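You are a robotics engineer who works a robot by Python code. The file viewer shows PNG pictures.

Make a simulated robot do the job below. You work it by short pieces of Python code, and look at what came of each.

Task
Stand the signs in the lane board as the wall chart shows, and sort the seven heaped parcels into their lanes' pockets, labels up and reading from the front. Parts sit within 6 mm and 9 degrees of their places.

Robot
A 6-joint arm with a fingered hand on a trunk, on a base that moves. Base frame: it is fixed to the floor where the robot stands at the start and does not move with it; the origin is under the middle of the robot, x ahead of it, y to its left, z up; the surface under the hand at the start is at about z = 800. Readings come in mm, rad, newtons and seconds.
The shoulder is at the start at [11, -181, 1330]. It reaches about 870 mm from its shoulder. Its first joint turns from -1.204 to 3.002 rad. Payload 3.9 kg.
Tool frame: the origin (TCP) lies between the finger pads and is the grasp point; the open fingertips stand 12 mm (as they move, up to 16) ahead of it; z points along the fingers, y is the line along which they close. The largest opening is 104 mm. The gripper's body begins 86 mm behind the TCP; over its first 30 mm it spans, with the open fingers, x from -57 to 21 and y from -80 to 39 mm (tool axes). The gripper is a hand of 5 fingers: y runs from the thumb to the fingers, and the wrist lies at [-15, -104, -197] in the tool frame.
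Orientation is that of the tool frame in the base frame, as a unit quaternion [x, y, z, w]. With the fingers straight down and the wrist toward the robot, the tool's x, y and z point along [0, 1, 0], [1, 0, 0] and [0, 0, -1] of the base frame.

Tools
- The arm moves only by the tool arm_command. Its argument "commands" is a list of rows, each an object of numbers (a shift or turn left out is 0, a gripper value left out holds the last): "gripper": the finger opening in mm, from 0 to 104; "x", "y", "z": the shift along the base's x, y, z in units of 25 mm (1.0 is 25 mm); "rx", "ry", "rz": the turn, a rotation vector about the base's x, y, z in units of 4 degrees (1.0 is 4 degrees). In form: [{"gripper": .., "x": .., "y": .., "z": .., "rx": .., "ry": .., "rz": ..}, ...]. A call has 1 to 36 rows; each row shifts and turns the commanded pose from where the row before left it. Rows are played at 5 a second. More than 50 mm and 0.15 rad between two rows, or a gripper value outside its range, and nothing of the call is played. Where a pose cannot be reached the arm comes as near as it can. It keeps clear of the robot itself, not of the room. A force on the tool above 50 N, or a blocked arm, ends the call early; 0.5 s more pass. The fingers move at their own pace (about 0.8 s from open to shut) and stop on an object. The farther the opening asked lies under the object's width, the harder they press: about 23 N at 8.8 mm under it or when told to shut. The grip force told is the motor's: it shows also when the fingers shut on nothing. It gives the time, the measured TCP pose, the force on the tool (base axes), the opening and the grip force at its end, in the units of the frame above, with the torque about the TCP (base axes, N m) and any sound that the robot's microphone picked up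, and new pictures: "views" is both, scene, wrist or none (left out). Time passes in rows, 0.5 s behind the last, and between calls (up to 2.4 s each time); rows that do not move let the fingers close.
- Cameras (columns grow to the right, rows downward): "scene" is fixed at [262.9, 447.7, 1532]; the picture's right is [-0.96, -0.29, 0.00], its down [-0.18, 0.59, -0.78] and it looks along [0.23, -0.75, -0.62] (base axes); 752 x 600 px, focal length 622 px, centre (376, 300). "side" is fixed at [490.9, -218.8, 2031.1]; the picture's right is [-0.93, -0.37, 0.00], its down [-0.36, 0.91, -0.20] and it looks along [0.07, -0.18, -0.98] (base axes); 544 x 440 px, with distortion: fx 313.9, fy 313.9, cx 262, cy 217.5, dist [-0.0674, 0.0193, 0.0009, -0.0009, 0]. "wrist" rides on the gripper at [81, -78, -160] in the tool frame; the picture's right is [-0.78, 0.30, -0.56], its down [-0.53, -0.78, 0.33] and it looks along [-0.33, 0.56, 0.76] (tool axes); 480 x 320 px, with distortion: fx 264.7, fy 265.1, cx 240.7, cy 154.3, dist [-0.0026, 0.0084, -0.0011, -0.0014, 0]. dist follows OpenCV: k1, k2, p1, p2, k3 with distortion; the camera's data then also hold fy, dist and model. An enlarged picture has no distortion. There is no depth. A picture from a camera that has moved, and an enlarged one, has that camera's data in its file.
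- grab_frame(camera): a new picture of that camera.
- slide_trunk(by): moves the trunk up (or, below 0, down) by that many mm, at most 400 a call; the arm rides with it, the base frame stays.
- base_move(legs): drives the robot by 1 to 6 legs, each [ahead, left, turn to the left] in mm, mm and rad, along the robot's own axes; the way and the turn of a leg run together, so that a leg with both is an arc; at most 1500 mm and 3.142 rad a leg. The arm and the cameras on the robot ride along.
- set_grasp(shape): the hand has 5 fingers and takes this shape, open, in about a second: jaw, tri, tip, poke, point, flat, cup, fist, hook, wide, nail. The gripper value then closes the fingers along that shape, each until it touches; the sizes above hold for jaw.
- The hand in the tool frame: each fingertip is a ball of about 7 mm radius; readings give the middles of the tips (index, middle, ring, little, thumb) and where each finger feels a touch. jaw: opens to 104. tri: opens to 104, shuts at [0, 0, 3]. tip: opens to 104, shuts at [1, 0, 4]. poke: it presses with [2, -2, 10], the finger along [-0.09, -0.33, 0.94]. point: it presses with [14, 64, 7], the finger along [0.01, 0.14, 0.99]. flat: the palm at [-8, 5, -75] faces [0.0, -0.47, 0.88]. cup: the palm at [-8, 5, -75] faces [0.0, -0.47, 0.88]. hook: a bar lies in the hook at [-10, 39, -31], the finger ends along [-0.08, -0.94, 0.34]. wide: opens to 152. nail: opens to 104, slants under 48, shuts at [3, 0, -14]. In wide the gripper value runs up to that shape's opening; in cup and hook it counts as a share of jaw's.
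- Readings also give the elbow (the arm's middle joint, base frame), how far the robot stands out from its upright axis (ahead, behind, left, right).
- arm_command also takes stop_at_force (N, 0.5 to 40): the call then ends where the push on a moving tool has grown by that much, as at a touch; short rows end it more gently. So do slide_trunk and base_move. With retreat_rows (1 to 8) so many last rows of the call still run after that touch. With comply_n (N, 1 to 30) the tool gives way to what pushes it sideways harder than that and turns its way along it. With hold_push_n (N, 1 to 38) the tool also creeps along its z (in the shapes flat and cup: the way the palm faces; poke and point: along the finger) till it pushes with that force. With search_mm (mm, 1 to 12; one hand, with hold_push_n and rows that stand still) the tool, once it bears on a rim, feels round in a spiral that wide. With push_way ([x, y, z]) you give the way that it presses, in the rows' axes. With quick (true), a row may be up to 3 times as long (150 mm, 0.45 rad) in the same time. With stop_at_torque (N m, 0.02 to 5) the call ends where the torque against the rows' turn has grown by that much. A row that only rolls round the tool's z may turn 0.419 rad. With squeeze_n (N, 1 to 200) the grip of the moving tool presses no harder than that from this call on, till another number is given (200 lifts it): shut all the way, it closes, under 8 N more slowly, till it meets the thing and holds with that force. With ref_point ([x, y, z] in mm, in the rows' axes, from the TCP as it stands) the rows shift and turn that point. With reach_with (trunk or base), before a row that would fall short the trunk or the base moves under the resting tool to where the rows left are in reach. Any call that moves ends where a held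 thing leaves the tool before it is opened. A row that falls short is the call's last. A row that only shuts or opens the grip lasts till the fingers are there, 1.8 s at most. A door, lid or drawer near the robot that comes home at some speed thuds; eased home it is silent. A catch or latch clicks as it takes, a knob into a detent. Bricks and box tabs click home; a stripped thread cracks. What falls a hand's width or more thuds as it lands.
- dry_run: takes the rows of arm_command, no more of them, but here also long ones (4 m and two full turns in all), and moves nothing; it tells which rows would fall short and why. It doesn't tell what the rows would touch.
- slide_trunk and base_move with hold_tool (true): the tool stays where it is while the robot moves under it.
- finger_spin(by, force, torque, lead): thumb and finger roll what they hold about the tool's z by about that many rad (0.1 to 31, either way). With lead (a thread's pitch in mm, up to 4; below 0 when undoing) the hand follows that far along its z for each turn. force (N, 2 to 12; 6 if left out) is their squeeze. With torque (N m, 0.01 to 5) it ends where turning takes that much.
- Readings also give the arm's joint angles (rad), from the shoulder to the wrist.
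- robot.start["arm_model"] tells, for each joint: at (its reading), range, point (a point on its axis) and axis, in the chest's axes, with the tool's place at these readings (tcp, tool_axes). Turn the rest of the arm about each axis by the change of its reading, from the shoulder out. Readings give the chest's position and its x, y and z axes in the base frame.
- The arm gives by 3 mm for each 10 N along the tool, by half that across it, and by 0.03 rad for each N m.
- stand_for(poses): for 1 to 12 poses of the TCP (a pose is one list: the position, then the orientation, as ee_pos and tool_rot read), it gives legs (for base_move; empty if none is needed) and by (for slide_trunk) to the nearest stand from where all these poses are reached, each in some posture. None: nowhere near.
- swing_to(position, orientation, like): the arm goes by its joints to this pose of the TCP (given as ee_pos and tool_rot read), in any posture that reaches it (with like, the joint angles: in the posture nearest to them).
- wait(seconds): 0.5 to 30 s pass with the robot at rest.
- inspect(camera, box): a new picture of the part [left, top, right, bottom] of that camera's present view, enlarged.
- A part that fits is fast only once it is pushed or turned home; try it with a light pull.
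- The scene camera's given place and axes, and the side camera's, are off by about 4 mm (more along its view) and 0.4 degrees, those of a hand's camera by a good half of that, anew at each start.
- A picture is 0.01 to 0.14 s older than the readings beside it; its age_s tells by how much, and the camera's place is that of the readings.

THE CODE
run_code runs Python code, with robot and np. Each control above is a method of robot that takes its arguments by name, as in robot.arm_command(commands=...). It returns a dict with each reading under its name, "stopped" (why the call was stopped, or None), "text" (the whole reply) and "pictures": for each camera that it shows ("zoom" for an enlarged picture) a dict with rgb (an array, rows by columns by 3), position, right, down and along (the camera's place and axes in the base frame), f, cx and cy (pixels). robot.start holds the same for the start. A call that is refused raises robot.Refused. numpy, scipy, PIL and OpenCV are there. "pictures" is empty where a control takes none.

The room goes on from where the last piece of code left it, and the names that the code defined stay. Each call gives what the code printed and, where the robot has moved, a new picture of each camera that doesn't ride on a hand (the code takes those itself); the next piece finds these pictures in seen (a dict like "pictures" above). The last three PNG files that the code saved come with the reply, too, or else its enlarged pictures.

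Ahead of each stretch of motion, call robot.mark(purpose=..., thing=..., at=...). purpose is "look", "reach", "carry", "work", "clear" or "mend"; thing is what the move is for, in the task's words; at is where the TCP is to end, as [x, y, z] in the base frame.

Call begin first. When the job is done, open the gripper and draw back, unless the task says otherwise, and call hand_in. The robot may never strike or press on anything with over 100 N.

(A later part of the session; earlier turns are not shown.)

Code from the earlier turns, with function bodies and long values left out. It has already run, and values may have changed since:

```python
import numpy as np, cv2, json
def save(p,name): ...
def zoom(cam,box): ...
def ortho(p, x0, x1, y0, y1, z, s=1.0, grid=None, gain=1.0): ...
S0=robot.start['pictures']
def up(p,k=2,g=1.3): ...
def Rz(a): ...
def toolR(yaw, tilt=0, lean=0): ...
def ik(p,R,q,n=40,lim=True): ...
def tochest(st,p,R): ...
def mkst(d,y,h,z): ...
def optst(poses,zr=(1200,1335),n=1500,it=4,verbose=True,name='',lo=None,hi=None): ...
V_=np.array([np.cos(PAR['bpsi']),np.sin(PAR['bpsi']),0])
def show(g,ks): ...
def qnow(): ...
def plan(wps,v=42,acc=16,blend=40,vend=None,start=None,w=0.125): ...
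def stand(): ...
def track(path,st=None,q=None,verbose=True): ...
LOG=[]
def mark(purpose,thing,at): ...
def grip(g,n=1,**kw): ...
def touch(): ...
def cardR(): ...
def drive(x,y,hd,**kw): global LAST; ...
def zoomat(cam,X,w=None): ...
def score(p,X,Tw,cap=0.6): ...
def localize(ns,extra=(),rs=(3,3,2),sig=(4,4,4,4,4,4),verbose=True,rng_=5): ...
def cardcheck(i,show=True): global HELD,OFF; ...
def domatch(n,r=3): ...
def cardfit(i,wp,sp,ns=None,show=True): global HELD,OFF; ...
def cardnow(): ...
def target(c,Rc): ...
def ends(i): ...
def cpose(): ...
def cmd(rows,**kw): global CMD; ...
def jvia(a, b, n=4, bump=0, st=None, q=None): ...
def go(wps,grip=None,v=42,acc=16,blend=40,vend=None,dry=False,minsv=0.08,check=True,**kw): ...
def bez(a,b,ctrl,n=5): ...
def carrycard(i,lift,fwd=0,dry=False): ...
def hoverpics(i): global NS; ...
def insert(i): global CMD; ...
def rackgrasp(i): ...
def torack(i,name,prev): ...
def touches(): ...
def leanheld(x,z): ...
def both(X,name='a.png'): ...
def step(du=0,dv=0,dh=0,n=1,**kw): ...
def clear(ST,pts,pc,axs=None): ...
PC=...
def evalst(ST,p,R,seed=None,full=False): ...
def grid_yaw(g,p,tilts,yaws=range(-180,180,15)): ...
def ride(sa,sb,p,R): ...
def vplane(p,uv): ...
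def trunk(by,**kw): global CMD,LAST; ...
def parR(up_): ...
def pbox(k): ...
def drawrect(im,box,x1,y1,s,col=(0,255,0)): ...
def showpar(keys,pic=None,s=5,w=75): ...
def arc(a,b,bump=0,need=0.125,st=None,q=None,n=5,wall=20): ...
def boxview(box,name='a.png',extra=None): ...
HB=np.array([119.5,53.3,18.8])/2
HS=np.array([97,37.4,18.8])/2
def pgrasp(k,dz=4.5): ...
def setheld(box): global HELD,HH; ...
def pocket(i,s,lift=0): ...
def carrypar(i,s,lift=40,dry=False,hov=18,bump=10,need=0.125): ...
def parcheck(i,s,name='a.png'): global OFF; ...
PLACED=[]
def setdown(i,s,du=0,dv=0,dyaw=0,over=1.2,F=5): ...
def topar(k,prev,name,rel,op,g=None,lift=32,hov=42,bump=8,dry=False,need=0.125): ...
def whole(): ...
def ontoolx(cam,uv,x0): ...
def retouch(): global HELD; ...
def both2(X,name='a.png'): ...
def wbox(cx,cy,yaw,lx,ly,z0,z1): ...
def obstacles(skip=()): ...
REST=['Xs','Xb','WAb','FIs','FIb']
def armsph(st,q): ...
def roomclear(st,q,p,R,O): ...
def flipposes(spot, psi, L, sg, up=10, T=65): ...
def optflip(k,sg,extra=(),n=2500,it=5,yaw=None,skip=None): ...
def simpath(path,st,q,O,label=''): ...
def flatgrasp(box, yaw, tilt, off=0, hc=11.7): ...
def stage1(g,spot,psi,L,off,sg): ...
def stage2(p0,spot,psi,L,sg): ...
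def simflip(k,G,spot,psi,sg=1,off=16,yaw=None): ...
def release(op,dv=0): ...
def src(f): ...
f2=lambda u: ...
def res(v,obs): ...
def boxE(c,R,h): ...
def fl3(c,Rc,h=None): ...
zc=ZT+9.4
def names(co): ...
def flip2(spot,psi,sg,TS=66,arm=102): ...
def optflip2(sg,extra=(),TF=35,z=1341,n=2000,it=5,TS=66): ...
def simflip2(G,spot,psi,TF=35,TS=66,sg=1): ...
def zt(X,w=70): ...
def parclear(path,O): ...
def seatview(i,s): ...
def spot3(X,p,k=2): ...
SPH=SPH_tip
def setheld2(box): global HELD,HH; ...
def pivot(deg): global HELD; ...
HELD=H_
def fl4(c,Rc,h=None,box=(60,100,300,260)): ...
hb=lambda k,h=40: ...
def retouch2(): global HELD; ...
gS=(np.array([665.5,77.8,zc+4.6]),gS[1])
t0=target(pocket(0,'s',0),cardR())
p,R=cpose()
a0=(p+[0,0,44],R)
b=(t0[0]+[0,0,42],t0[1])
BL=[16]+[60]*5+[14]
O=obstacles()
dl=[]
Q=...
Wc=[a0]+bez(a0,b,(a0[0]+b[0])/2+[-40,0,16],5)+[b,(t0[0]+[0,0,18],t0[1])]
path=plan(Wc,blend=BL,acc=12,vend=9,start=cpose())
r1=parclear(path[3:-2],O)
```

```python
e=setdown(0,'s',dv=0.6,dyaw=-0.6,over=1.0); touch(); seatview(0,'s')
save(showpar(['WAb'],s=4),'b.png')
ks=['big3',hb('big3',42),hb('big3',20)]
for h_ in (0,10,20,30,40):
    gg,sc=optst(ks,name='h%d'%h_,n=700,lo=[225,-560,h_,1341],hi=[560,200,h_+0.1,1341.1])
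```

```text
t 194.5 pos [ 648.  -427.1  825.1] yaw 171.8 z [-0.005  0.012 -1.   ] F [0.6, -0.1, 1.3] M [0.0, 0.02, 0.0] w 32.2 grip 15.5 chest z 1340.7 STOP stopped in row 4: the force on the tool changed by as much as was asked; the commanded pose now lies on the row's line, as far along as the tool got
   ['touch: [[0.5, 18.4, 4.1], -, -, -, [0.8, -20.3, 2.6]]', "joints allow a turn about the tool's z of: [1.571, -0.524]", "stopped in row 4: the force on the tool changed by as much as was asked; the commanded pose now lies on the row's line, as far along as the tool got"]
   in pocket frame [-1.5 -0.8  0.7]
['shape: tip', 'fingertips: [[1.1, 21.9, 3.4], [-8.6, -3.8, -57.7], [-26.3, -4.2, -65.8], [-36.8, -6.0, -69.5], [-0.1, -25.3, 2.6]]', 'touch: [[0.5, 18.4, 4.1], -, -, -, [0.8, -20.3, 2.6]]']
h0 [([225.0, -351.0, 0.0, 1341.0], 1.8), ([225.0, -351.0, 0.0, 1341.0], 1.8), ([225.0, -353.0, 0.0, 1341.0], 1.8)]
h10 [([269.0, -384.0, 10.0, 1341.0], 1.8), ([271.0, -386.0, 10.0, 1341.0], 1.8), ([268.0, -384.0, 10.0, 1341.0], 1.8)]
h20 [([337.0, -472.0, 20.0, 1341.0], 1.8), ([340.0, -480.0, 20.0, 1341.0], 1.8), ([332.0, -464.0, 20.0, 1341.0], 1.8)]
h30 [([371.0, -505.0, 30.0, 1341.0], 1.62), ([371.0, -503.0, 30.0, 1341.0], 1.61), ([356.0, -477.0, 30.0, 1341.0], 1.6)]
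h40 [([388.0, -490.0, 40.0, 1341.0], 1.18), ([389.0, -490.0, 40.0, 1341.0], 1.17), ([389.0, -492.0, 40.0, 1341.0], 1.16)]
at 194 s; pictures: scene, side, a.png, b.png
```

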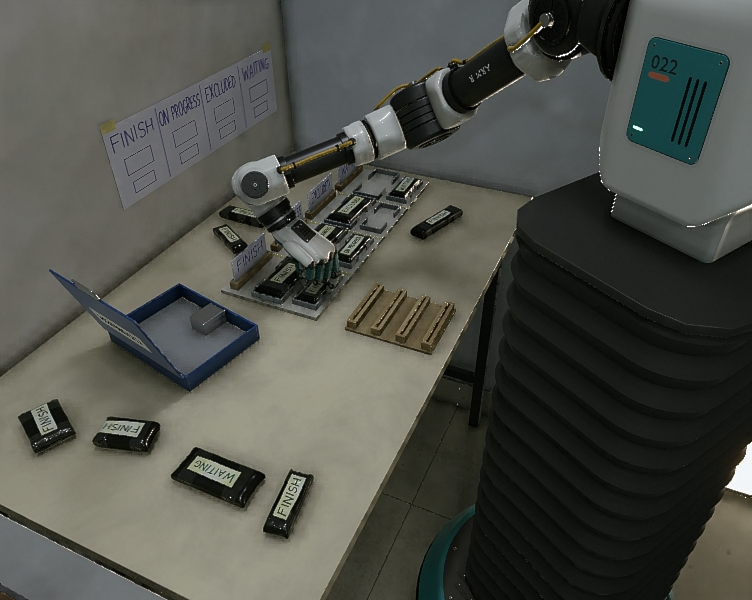

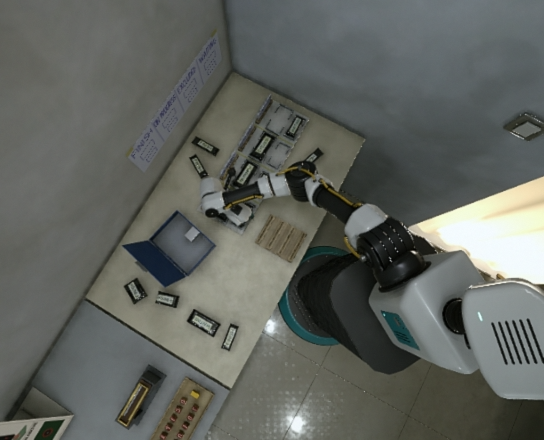

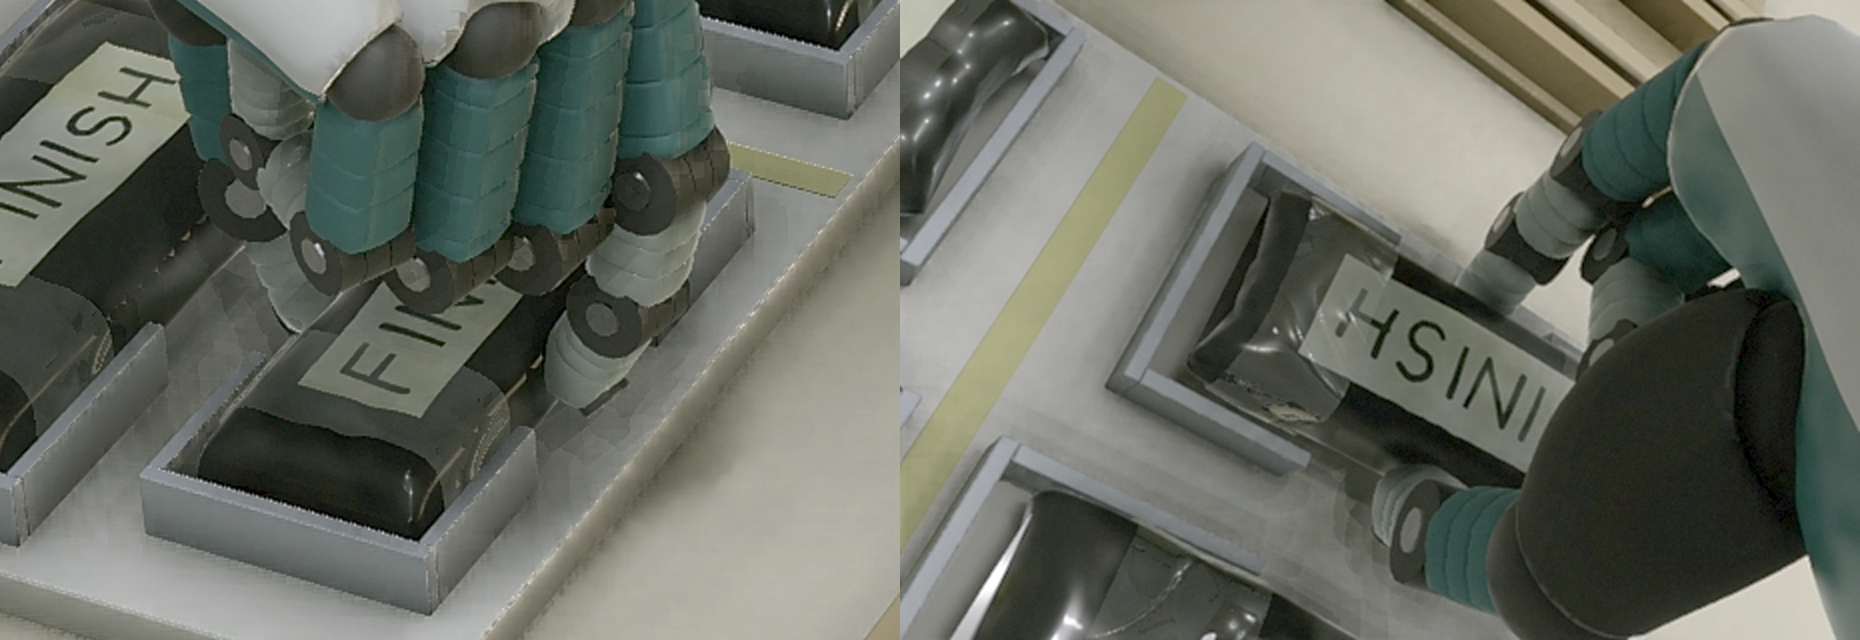

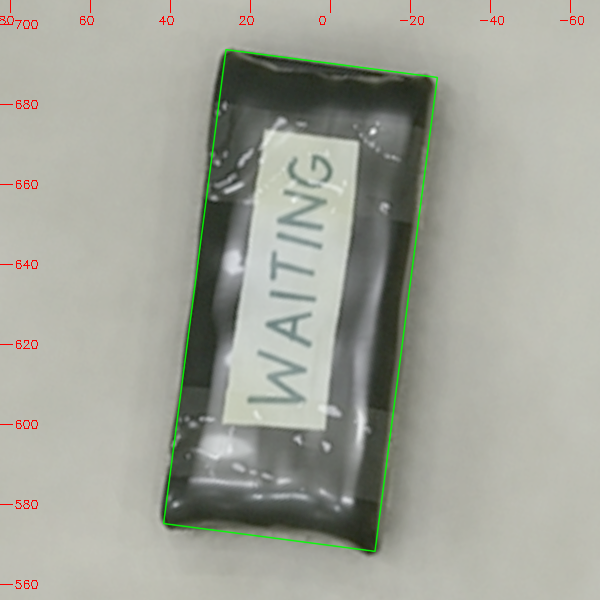

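```python
PLACED.append((pocket(0,'s'),cardR(),HS))
PC['WAb']=(630.7,7.7,zc,82.5); gW=(np.array([630.7,8.2,zc+4.6]),toolR(82.5)); p,R=cpose(); a0=(p+[0,0,34],R); b=(gW[0]+[0,0,46],gW[1])
Wc=[a0]+bez(a0,b,(a0[0]+b[0])/2+[-30,0,14],5)+[b,gW]; BL=[12]+[60]*5+[14]
O=obstacles(('WAb',)); O['board']=(O['board'][0]-[0,0,3.6],O['board'][1],O['board'][2]-[0,0,3.6]); O.update({'pl%d'%i:x for i,x in enumerate(PLACED)})
path=plan(Wc,blend=BL,vend=8,start=(p,R)); simpath(path[2:],stand(),qnow(),O,'reach'); simpath(path[2:-2],stand(),qnow(),{'lid':O['lid']},'lid')
go(Wc,blend=BL,vend=8,dry=True)
mark('clear','small FINISH parcel',a0[0]); grip(48)
mark('reach','big WAITING parcel',gW[0]); go(Wc,grip=lambda i,n,p:(71 if i>=3 else None),blend=BL,vend=8); touch(); boxview(pbox('WAb'))
```

```text
reach n 16 err 0.000 sv 0.23 jm 0.24 col 23 wall 346 room 19 table 0 q [ 0.41  0.11  1.21  0.49 -1.09 -0.67]
lid n 14 err 0.000 sv 0.23 jm 0.24 col 23 wall 346 room 42 table 0 q [ 0.4   0.12  1.29  0.48 -1.15 -0.63]
track n=18 err 0.000 sv 0.22 jm 0.20 col 23 wall 346 tab 123 dq 0.16 q end [ 0.41  0.11  1.21  0.49 -1.09 -0.67]
every row is in reach [0.22 0.22 0.23 0.24 0.26 0.27 0.29 0.31 0.34 0.37 0.4  0.43 0.46 0.46 0.46 0.46 0.44 0.42 0.41]
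t 195.8 pos [ 648.  -427.1  824.7] yaw 171.8 z [-0.005  0.012 -1.   ] F [0.5, -0.1, -0.1] M [-0.03, -0.01, 0.02] w 48.6 grip 0.1 chest z 1340.7 
   ['mean force: [0.06, -0.1, 0.64]', "joints allow a turn about the tool's z of: [1.571, -0.524]"]
track n=18 err 0.000 sv 0.22 jm 0.20 col 23 wall 346 tab 123 dq 0.16 q end [ 0.41  0.11  1.21  0.49 -1.09 -0.67]
t 200.4 pos [632.6   8.  815.2] yaw 82.5 z [-0.002 -0.004 -1.   ] F [-0.4, 0.2, 0.2] M [-0.01, -0.02, 0.04] w 69.1 grip 0.0 chest z 1340.1 
   ["joints allow a turn about the tool's z of: [2.269, -0.698]"]
   miss [ 1.9 -0.2 -1.3] [-0.22  0.13  0.05]
['shape: tip', 'fingertips: [[1.7, 41.5, 4.7], [-9.7, -4.7, -46.6], [-24.6, -7.2, -55.5], [-36.9, -8.9, -62.6], [0.5, -43.9, 2.9]]']
at 200 s; pictures: scene, side, a.png
```

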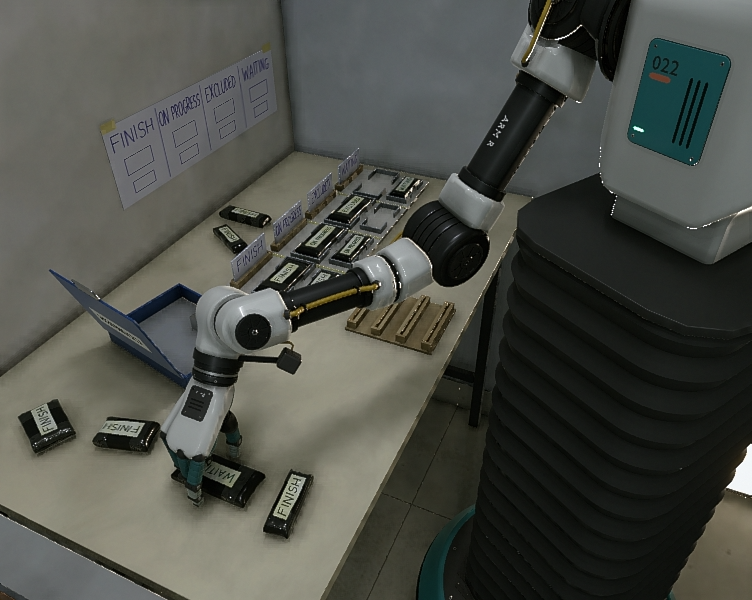

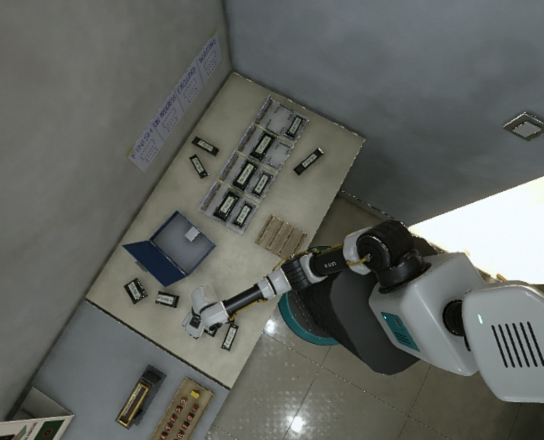

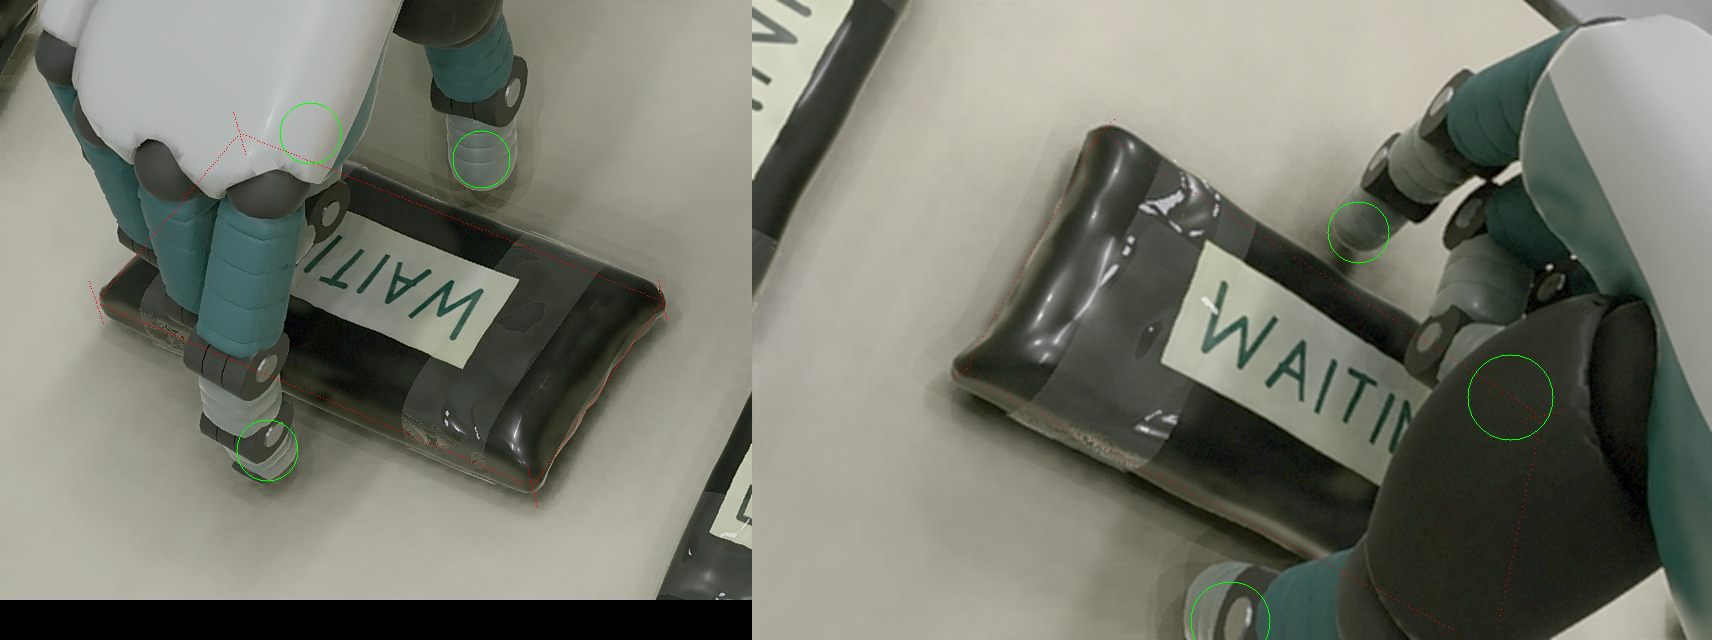

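```python
grip(0,squeeze_n=15); touch(); OFF=(np.array([-0.3,-0.3,-0.5]),np.eye(3)); setheld2(pbox('WAb')); REST.remove('WAb'); print(HELD[0].round(1))
t0=target(pocket(3,'b',0),cardR()); p,R=cpose(); a0=(p+[-8,-6,58],R); b=(t0[0]+[0,0,40],t0[1])
G8=(292,-405,15,1341); S8=np.array(mkst(*G8)); s0=stand(); S8[3]=s0[3]; show(G8,[t0,b])
qa=ik(*tochest(s0,*a0),qnow())[0]
def drivesim(s0,s1,po,q,O,n=9):
    th=np.radians(s1[2]-s0[2]); d=s1[:2]-s0[:2]; out=[]
    for f in np.linspace(0,1,n):
        k=np.sin(th*f/2)/np.sin(th/2); xy=s0[:2]+k*(Rz(np.degrees(th*(f-1)/2))[:2,:2]@d); s=np.r_[xy,s0[2]+np.degrees(th)*f,s0[3]]
        x=ride(s0,s,*po); out.append(x); print(s.round(),x[0].round(),[round(v,0) if not isinstance(v,str) else v for v in roomclear(s,q,*x,O)],parclear([x],O)[:2])
    return out[-1]
r_=drivesim(s0,S8,a0,qa,O)
Wc=arc(r_,b,bump=2,st=S8,q=qa)+[b,(t0[0]+[0,0,18],t0[1])]; BL=[60]*5+[14]
path=plan(Wc,blend=BL,acc=12,vend=9,start=r_); simpath(path,S8,qa,O,'carry'); print([parclear([x],O)[:2] for x in path])
```

```text
t 202.0 pos [632.8   8.  815.3] yaw 82.5 z [-0.002 -0.004 -1.   ] F [-0.1, -0.5, 1.5] M [-0.04, 0.01, 0.01] w 46.8 grip 15.5 chest z 1340.1 
   ['mean force: [-0.08, 0.15, 0.26]', 'touch: [[0.0, 26.2, 4.7], -, -, -, [0.1, -26.9, 2.9]]', "joints allow a turn about the tool's z of: [2.269, -0.698]"]
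['shape: tip', 'fingertips: [[0.1, 30.3, 3.4], [-9.6, -3.1, -52.9], [-24.9, -6.9, -61.3], [-35.7, -6.6, -66.5], [-0.4, -32.3, 2.9]]', 'touch: [[0.0, 26.2, 4.7], -, -, -, [0.1, -26.9, 2.9]]']
[ 1.8 -0.3  2.9]
stand [[  70. -405.   15. 1341.]]
   [1.71] [ 0.31  0.68  0.92  0.68 -0.72 -0.01] jm 0.88 sv 0.22 col 109 wall 38 tab 130 en 0.000
   [1.71] [ 0.23  0.75  1.1   0.68 -0.81  0.11] jm 1.07 sv 0.27 col 119 wall 38 tab 170 en 0.000
[ 110. -282.   51. 1340.] [623.   2. 875.] [77.0, 'table', 0] (44.3, 'lone')
[ 109. -298.   47. 1340.] [643. -56. 875.] [69.0, 'lid', 15] (60.2, 'd2')
[ 107. -315.   42. 1340.] [ 659. -115.  875.] [37.0, 'lid', 13] (37.9, 'lid')
[ 104. -331.   38. 1340.] [ 670. -176.  875.] [37.0, 'lid', 7] (27.0, 'box')
[ 100. -347.   33. 1340.] [ 676. -237.  875.] [56.0, 'box', 0] (26.3, 'box')
[  94. -362.   29. 1340.] [ 677. -299.  875.] [45.0, 'box', 0] (27.6, 'box')
[  87. -377.   24. 1340.] [ 674. -360.  875.] [54.0, 'pl5', 18] (32.2, 'pl5')
[  79. -391.   20. 1340.] [ 665. -421.  875.] [52.0, 'pl3', 0] (32.2, 'pl5')
[  70. -405.   15. 1340.] [ 652. -481.  875.] [52.0, 'pl5', 0] (32.3, 'pl5')
arc bow (1.345666018516271, 0)
carry n 13 err 0.000 sv 0.25 jm 0.53 col 23 wall 38 room 13 signs 1 q [ 0.26  0.72  1.01  0.67 -0.76  0.05]
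[(32.3, 'pl5'), (32.1, 'pl0'), (31.8, 'pl0'), (31.3, 'pl0'), (30.6, 'pl0'), (29.7, 'pl0'), (28.7, 'pl0'), (27.4, 'pl1'), (26.0, 'pl1'), (24.4, 'pl1'), (22.8, 'pl1'), (26.4, 'pl1'), (15.2, 'board'), (6.3, 'board')]
at 202 s; pictures: scene, side
```

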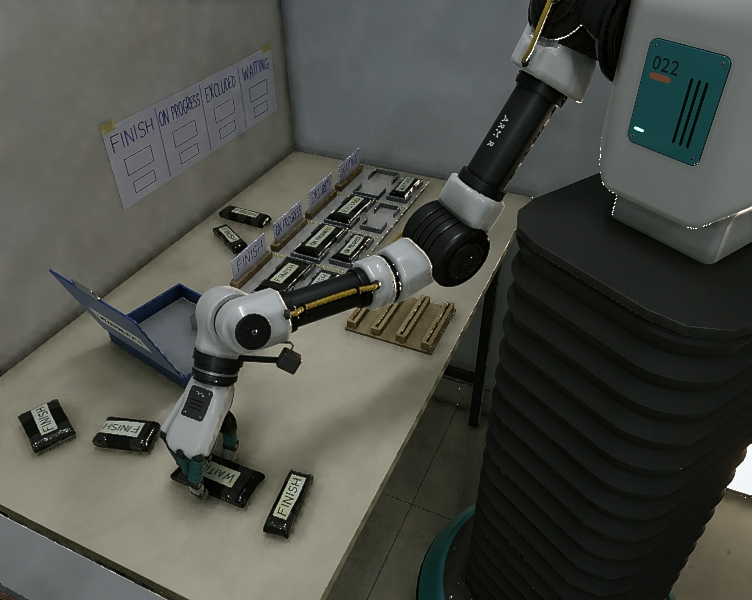

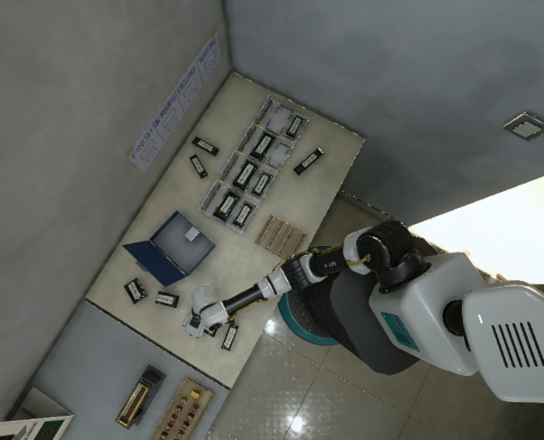

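```python
a0=(p+[-16,-10,58],R)
mark('carry','big WAITING parcel',t0[0])
go([(p+[0,0,28],R),a0],blend=16,acc=12)
drive(*S8[:3]); CMD=None; touch()
r_=cpose(); Wc=arc(r_,b,bump=2)+[b,(t0[0]+[0,0,18],t0[1])]
path=plan(Wc,blend=BL,acc=12,vend=9,start=r_); simpath(path,stand(),qnow(),O,'carry'); r1=parclear(path[:-2],O); print(r1); assert r1[0]>15
go(Wc,blend=BL,acc=12,vend=9); touch(); retouch2(); parcheck(3,'b')
```

```text
track n=4 err 0.000 sv 0.41 jm 0.52 col 21 wall 550 tab 123 dq 0.11 q end [ 0.33  0.12  1.5   0.46 -1.28 -0.56]
t 203.4 pos [615.6  -2.5 874.6] yaw 82.5 z [-0.002 -0.004 -1.   ] F [-0.3, -0.3, 0.1] M [-0.02, 0.03, 0.0] w 46.4 grip 15.4 chest z 1340.1 
   ['touch: [[0.1, 25.8, 4.4], -, -, -, [-0.6, -27.0, 3.9]]', "joints allow a turn about the tool's z of: [1.047, -1.222]"]
   miss [ 0.9 -0.7  0.1] [-0.22  0.13  0.05]
t 205.7 pos [ 644.5 -480.1  873.1] yaw 46.3 z [-0.006  0.    -1.   ] F [0.2, -0.2, -1.8] M [0.01, 0.01, -0.01] w 46.6 grip 14.7 chest z 1340.8 
   ['touch: [[-0.3, 25.7, 4.4], -, -, -, [-0.5, -27.1, 3.6]]']
   stand [  71.4 -404.8   15.1 1340.8] [71.4, -404.2, 0.259]
['shape: tip', 'fingertips: [[0.1, 30.3, 3.4], [-8.4, -1.9, -58.0], [-24.6, -3.9, -66.4], [-37.1, -5.5, -71.9], [-0.4, -32.3, 2.9]]', 'touch: [[-0.3, 25.7, 4.4], -, -, -, [-0.5, -27.1, 3.6]]']
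arc bow (1.345662208338489, 0)
carry n 13 err 0.000 sv 0.25 jm 0.53 col 22 wall 38 room 13 signs 1 q [ 0.25  0.72  1.02  0.68 -0.76  0.05]
(22.7, 'pl1', 10)
track n=13 err 0.000 sv 0.25 jm 0.53 col 22 wall 38 tab 148 dq 0.09 q end [ 0.25  0.72  1.02  0.68 -0.76  0.05]
t 208.8 pos [ 664.6 -872.6  842.1] yaw -7.7 z [-0.006  0.    -1.   ] F [0.2, 0.0, 0.2] M [-0.03, 0.02, -0.01] w 46.1 grip 15.0 chest z 1341.1 
   ['touch: [[0.3, 25.6, 3.5], -, -, -, [-0.5, -27.4, 3.3]]', "joints allow a turn about the tool's z of: [1.396, -0.524]"]
   miss [-0.7 -1.2  0.7] [-0.11  0.1   0.01]
['shape: tip', 'fingertips: [[0.1, 30.3, 3.4], [-8.4, -1.9, -58.0], [-24.6, -3.9, -66.4], [-37.1, -5.5, -71.9], [-0.4, -32.3, 2.9]]', 'touch: [[0.3, 25.6, 3.5], -, -, -, [-0.5, -27.4, 3.3]]']
localize w21 n 1481 med 0.21 TCP offset [-1.1  0.5 -0.1] rot deg [-0.02  0.06 -0.09]
parcel in pocket frame [ 0.6 -1.7 19. ] [-0.1 -0.1 -0.1]
at 209 s; pictures: scene, side, a.png, b.png
```

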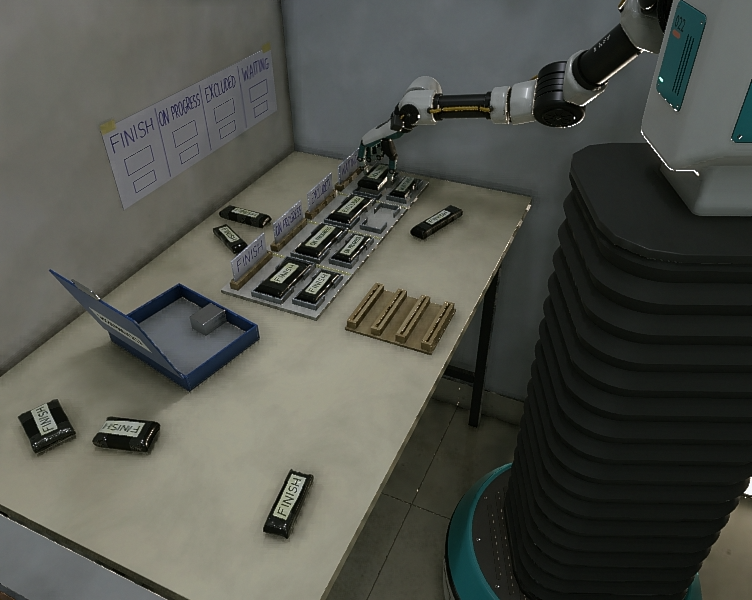

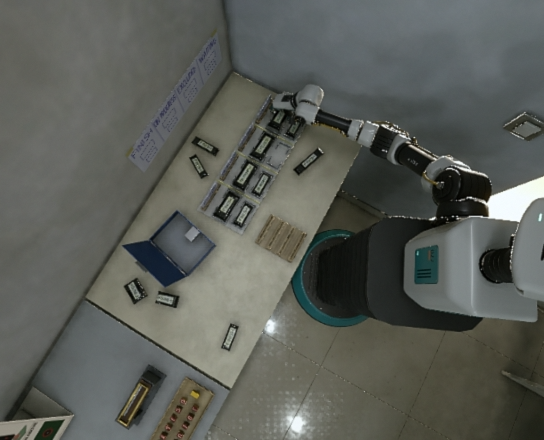

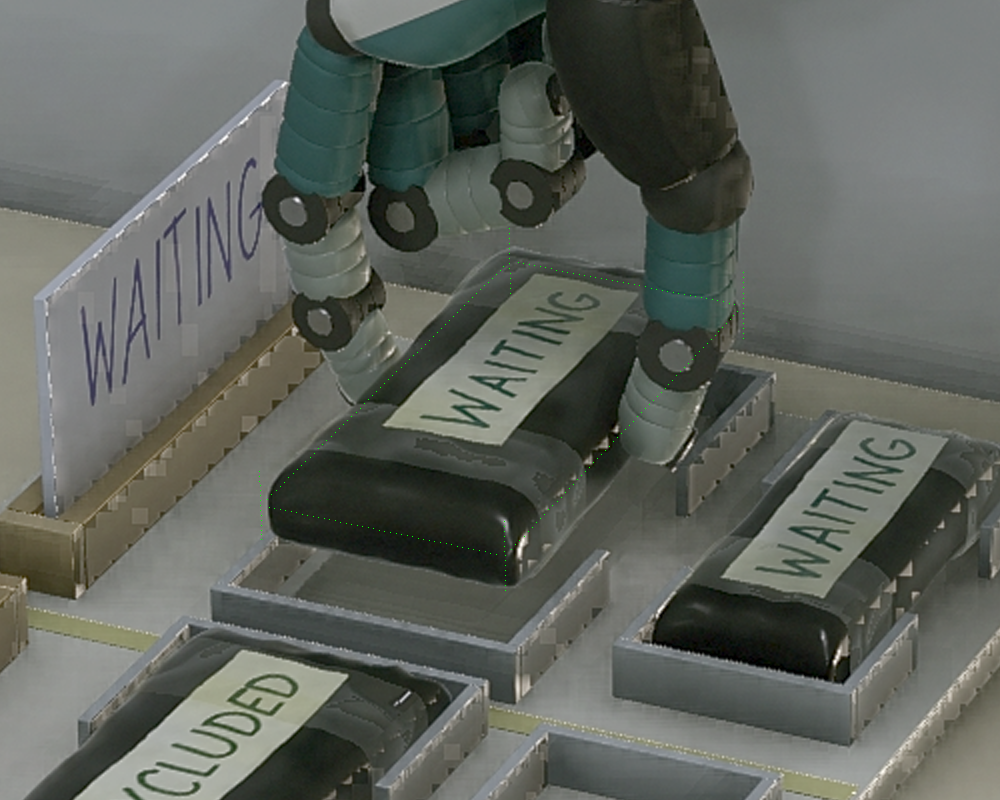

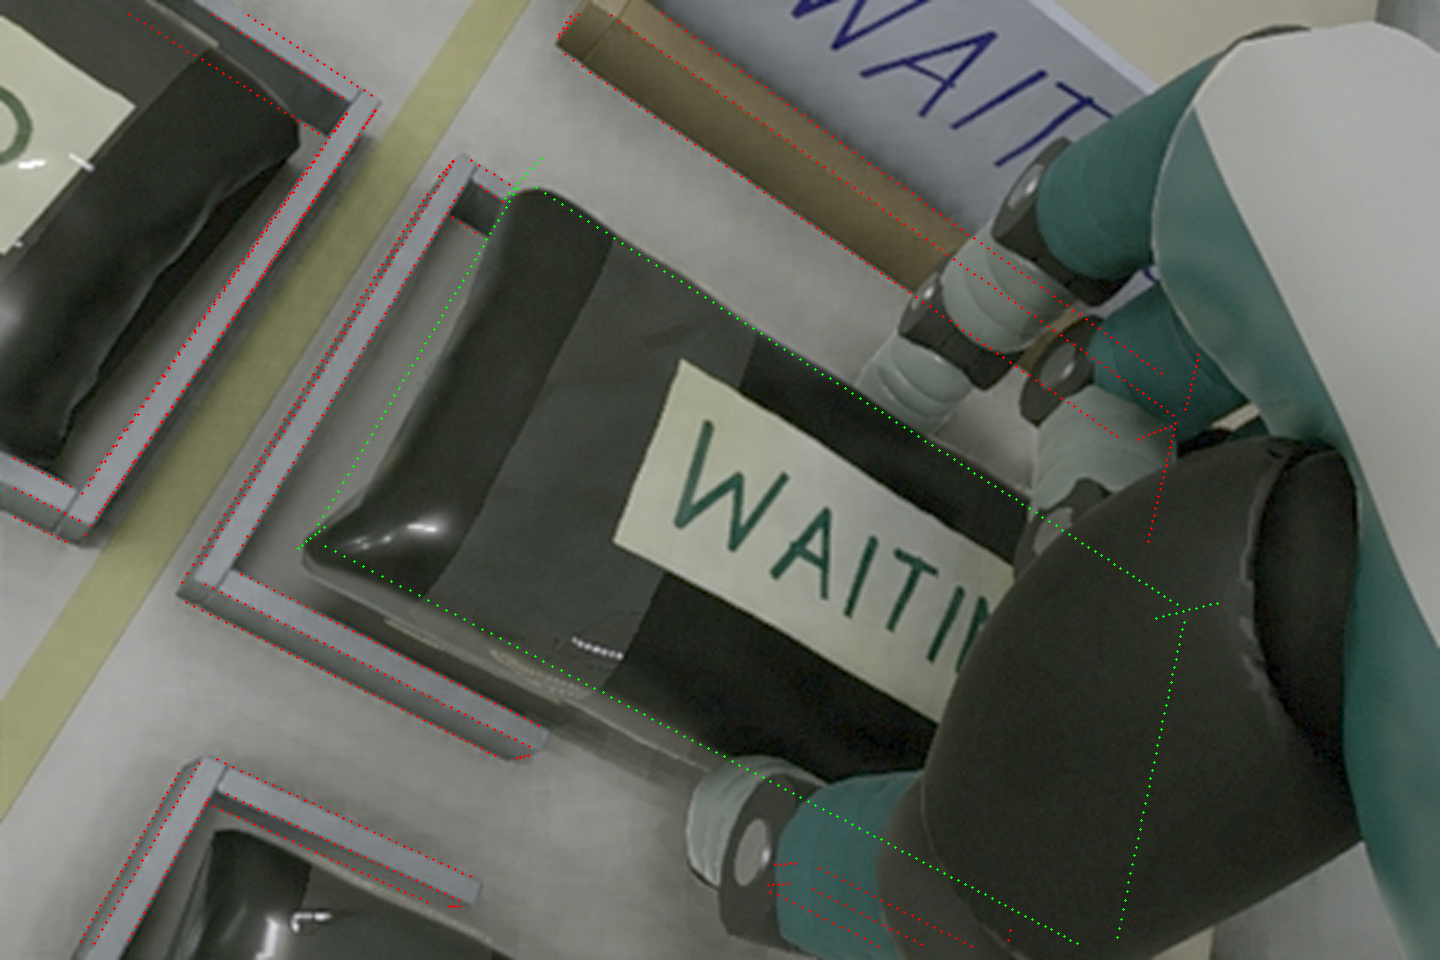

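```python
e=setdown(3,'b',dv=0.5,over=0.8); touch(); seatview(3,'b')
p,R=cpose()
for endp in ([540,-760,960],[520,-720,980],[560,-780,950]):
    Wd=[(p+[0,0,45],R),(np.array(endp,float),R)]
    path=plan(Wd,blend=22,acc=12,start=(p,R)); simpath(path[3:],stand(),qnow(),O,str(endp))
```

```text
t 210.6 pos [ 666.7 -873.   824.5] yaw -7.7 z [-0.007  0.002 -1.   ] F [0.5, 0.1, 1.2] M [0.0, 0.01, 0.01] w 46.0 grip 15.2 chest z 1341.0 STOP stopped in row 4: the force on the tool changed by as much as was asked; the commanded pose now lies on the row's line, as far along as the tool got
   ['touch: [[0.0, 26.3, 3.4], -, -, -, [-0.3, -26.3, 2.9]]', "joints allow a turn about the tool's z of: [1.396, -0.349]", "stopped in row 4: the force on the tool changed by as much as was asked; the commanded pose now lies on the row's line, as far along as the tool got"]
   in pocket frame [0.7 0.5 1.4]
['shape: tip', 'fingertips: [[0.1, 30.3, 3.4], [-8.4, -1.9, -58.0], [-24.6, -3.9, -66.4], [-37.1, -5.5, -71.9], [-0.4, -32.3, 2.9]]', 'touch: [[0.0, 26.3, 3.4], -, -, -, [-0.3, -26.3, 2.9]]']
[540, -760, 960] n 6 err 0.171 sv 0.02 jm 0.45 col 124 wall -31 room 35 signs 0 q [-0.44  1.09  2.07  0.5  -1.01  0.97]
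[520, -720, 980] n 7 err 0.158 sv 0.02 jm 0.29 col 124 wall -31 room 37 signs 0 q [-0.66  1.39  2.23  0.4  -0.91  1.39]
[560, -780, 950] n 5 err 0.048 sv 0.01 jm 0.34 col 124 wall -27 room 37 signs 0 q [-0.82  1.57  1.92  0.33 -0.56  1.58]
at 211 s; pictures: scene, side, a.png
```

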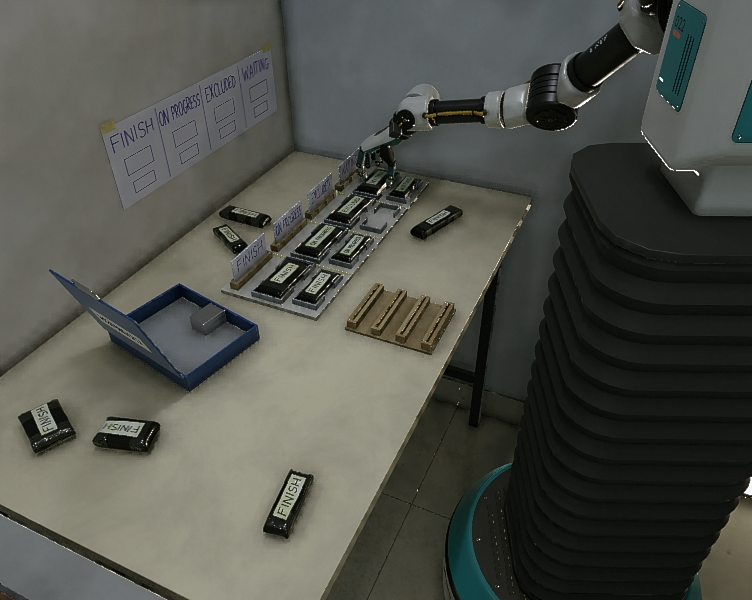

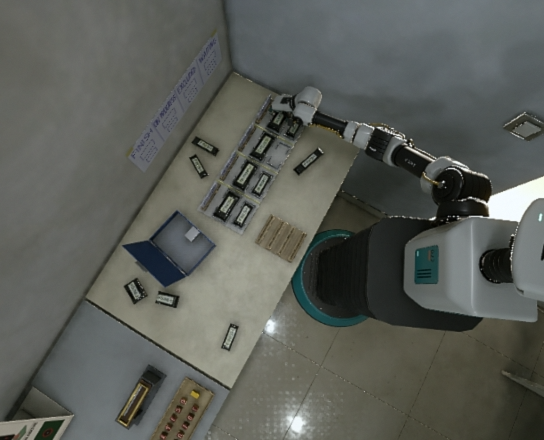

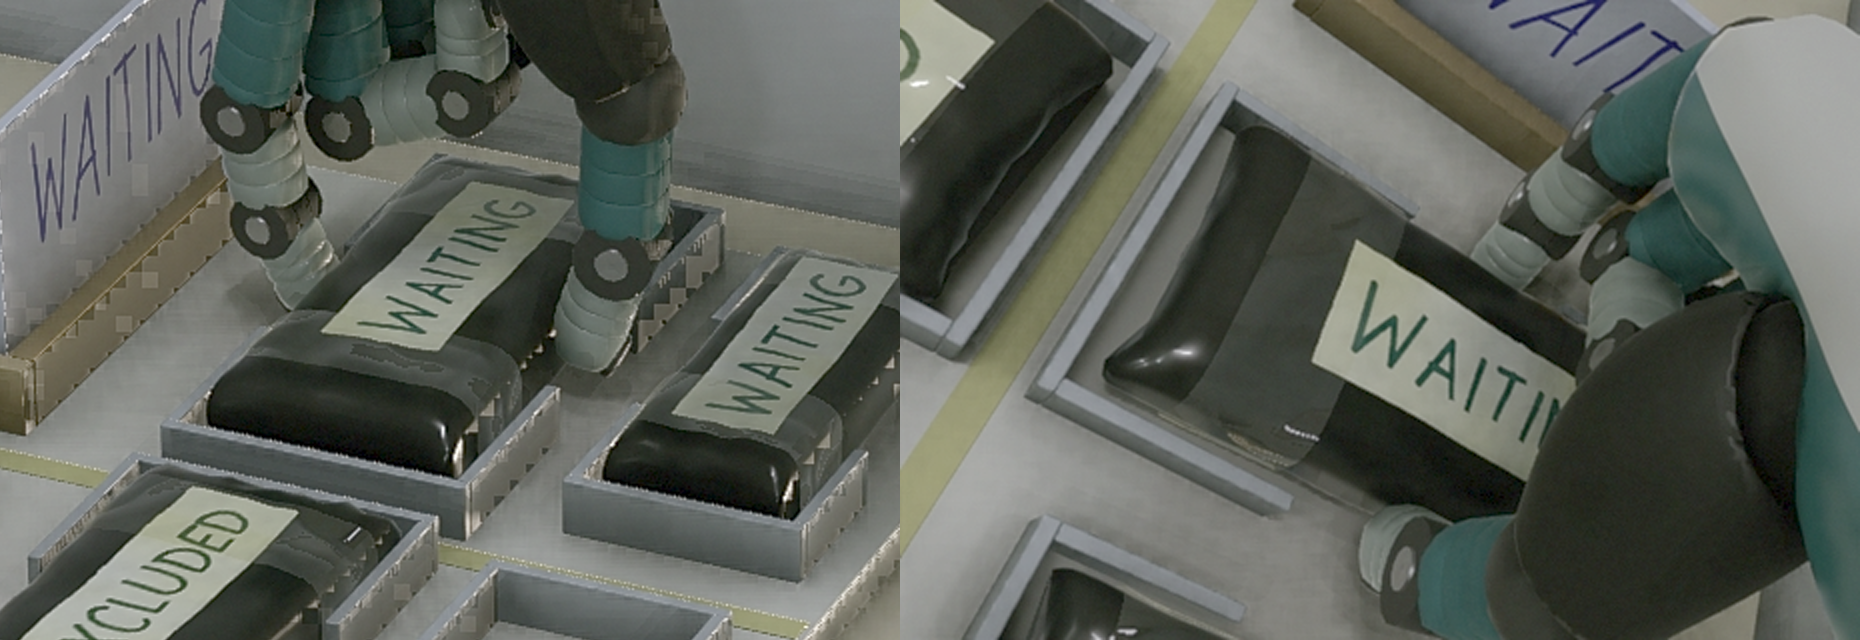

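```python
res_=[]
for x_ in (540,580,620,660):
  for y_ in (-540,-600,-660,-720):
    for z_ in (930,960):
      for dy_ in (0,25,45):
        Wd=[(p+[0,0,42],R),(np.array([x_,y_,z_],float),Rz(dy_)@R)]
        path=plan(Wd,blend=20,acc=12,start=(p,R)); q_,o=track(path,verbose=False)
        if o[:,0].max()<1e-3 and o[:,1].min()>0.17 and o[:,4].min()>34 and o[:,3].min()>10: res_.append((round(np.linalg.norm(Wd[1][0]-p)),x_,y_,z_,dy_,o[:,1].min().round(2),o[:,4].min().round(),o[:,3].min().round()))
for r_ in sorted(res_)[:40]: print(r_)
```

```text
(186, 660, -720, 930, 0, 0.22, 36.0, 89.0)
(186, 660, -720, 930, 25, 0.22, 36.0, 109.0)
(186, 660, -720, 930, 45, 0.22, 36.0, 109.0)
(192, 620, -720, 930, 0, 0.22, 36.0, 99.0)
(192, 620, -720, 930, 25, 0.22, 36.0, 109.0)
(192, 620, -720, 930, 45, 0.22, 36.0, 109.0)
(204, 660, -720, 960, 0, 0.22, 36.0, 96.0)
(204, 660, -720, 960, 25, 0.22, 36.0, 109.0)
(204, 660, -720, 960, 45, 0.22, 36.0, 109.0)
(205, 580, -720, 930, 0, 0.22, 36.0, 109.0)
(210, 620, -720, 960, 0, 0.22, 36.0, 109.0)
(210, 620, -720, 960, 25, 0.22, 36.0, 109.0)
(210, 620, -720, 960, 45, 0.22, 36.0, 109.0)
(222, 580, -720, 960, 0, 0.22, 36.0, 109.0)
(238, 660, -660, 930, 0, 0.22, 36.0, 61.0)
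(238, 660, -660, 930, 25, 0.22, 36.0, 84.0)
(238, 660, -660, 930, 45, 0.22, 36.0, 97.0)
(242, 620, -660, 930, 0, 0.22, 36.0, 64.0)
(242, 620, -660, 930, 25, 0.22, 36.0, 92.0)
(242, 620, -660, 930, 45, 0.22, 36.0, 107.0)
(253, 580, -660, 930, 0, 0.22, 36.0, 70.0)
(253, 580, -660, 930, 25, 0.22, 36.0, 104.0)
(253, 580, -660, 930, 45, 0.22, 36.0, 109.0)
(253, 660, -660, 960, 0, 0.22, 36.0, 66.0)
(253, 660, -660, 960, 25, 0.22, 36.0, 90.0)
(253, 660, -660, 960, 45, 0.22, 36.0, 103.0)
(257, 620, -660, 960, 0, 0.22, 36.0, 71.0)
(257, 620, -660, 960, 25, 0.22, 36.0, 101.0)
(257, 620, -660, 960, 45, 0.22, 36.0, 109.0)
(267, 580, -660, 960, 0, 0.22, 36.0, 78.0)
(267, 580, -660, 960, 25, 0.22, 36.0, 109.0)
(267, 580, -660, 960, 45, 0.22, 36.0, 109.0)
(269, 540, -660, 930, 0, 0.22, 36.0, 77.0)
(269, 540, -660, 930, 25, 0.22, 36.0, 109.0)
(282, 540, -660, 960, 0, 0.22, 36.0, 89.0)
(293, 660, -600, 930, 0, 0.22, 36.0, 33.0)
(293, 660, -600, 930, 25, 0.22, 36.0, 55.0)
(293, 660, -600, 930, 45, 0.22, 36.0, 71.0)
(296, 620, -600, 930, 0, 0.22, 36.0, 30.0)
(296, 620, -600, 930, 25, 0.22, 36.0, 57.0)
at 211 s; pictures: none, as the robot has not moved
```

```python
PLACED.append((pocket(3,'b'),cardR(),HB))
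Wd=[(p+[0,0,42],R),(np.array([548,-652,940.]),Rz(20)@R)]
path=plan(Wd,blend=20,acc=12,start=(p,R)); simpath(path[3:],stand(),qnow(),O,'back'); print(np.array([x[0] for x in path]).round())
go(Wd,blend=20,acc=12,dry=True)
mark('clear','big WAITING parcel',Wd[-1][0]); grip(61)
go(Wd,grip=lambda i,n,p:(100 if i>=4 else None),blend=20,acc=12); touch()
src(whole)
```

```text
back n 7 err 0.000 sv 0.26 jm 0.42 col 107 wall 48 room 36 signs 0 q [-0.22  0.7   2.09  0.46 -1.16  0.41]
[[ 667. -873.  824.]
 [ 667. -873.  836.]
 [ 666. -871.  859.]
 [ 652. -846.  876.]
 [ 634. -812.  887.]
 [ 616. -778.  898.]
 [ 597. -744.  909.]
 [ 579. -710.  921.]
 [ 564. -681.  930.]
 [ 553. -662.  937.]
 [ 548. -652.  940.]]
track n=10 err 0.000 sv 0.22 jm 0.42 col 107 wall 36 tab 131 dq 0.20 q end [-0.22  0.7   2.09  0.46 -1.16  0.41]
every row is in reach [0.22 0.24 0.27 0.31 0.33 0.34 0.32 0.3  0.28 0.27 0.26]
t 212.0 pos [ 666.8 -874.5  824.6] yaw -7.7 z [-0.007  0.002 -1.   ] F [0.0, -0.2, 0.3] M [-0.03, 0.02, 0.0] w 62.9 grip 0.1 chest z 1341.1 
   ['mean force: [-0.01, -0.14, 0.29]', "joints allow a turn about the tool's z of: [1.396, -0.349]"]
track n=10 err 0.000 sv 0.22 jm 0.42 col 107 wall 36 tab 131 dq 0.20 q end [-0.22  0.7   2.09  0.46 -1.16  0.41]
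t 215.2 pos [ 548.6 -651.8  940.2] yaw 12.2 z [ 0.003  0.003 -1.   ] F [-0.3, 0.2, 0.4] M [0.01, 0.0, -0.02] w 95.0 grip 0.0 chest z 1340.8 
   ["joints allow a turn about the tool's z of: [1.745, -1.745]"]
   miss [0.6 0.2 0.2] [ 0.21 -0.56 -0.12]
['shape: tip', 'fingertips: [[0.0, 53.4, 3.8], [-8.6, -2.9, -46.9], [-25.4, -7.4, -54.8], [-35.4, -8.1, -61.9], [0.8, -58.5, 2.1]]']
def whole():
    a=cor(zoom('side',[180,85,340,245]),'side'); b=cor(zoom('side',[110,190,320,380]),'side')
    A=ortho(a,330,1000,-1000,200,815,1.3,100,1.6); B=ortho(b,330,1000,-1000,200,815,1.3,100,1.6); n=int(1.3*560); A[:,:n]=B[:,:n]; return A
at 215 s; pictures: scene, side
```

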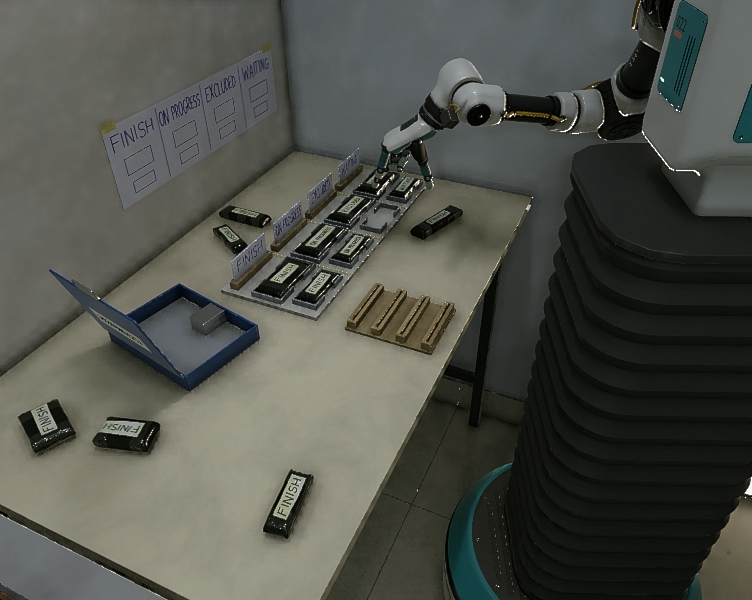

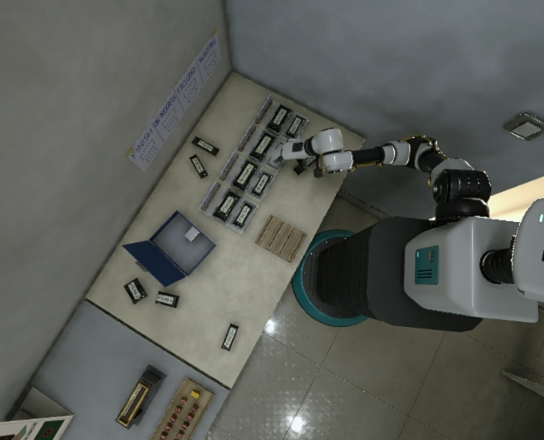

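```python
ims=[]
for i in range(4):
    c=(pocket(i,'b')+pocket(i,'s'))/2+V_*20; pic=zoomat('side',c); s=2.2; w_=110
    im=ortho(pic,c[0]-w_,c[0]+w_,c[1]-w_*0.85,c[1]+w_*0.85,c[2],s,50,1.8)
    for k,h in (('b',HB),('s',HS)):
        if (i,k)!=(2,'s'): im=drawrect(im,(pocket(i,k),cardR(),h),c[0]+w_,c[1]+w_*0.85,s)
    ims.append(im)
save(np.hstack(ims),'a.png')
save(up(zoom('scene',[90,40,440,320]),2,1.7),'b.png')
now=robot.grab_frame(camera='scene')['pictures']['scene']['rgb'].astype(float); st0=S0['scene']['rgb'].astype(float)
save(up({'rgb':(0.5*now+0.5*st0).astype(np.uint8)},2,1.6),'c.png')
print([ (l.get('t'),[x for x in l['text'].split('\n') if 'sound' in x.lower() or 'thud' in x.lower()]) for l in LOG if 'sound' in l['text'].lower() or 'thud' in l['text'].lower()])
```

```text
[]
at 215 s; pictures: a.png, b.png, c.png
```

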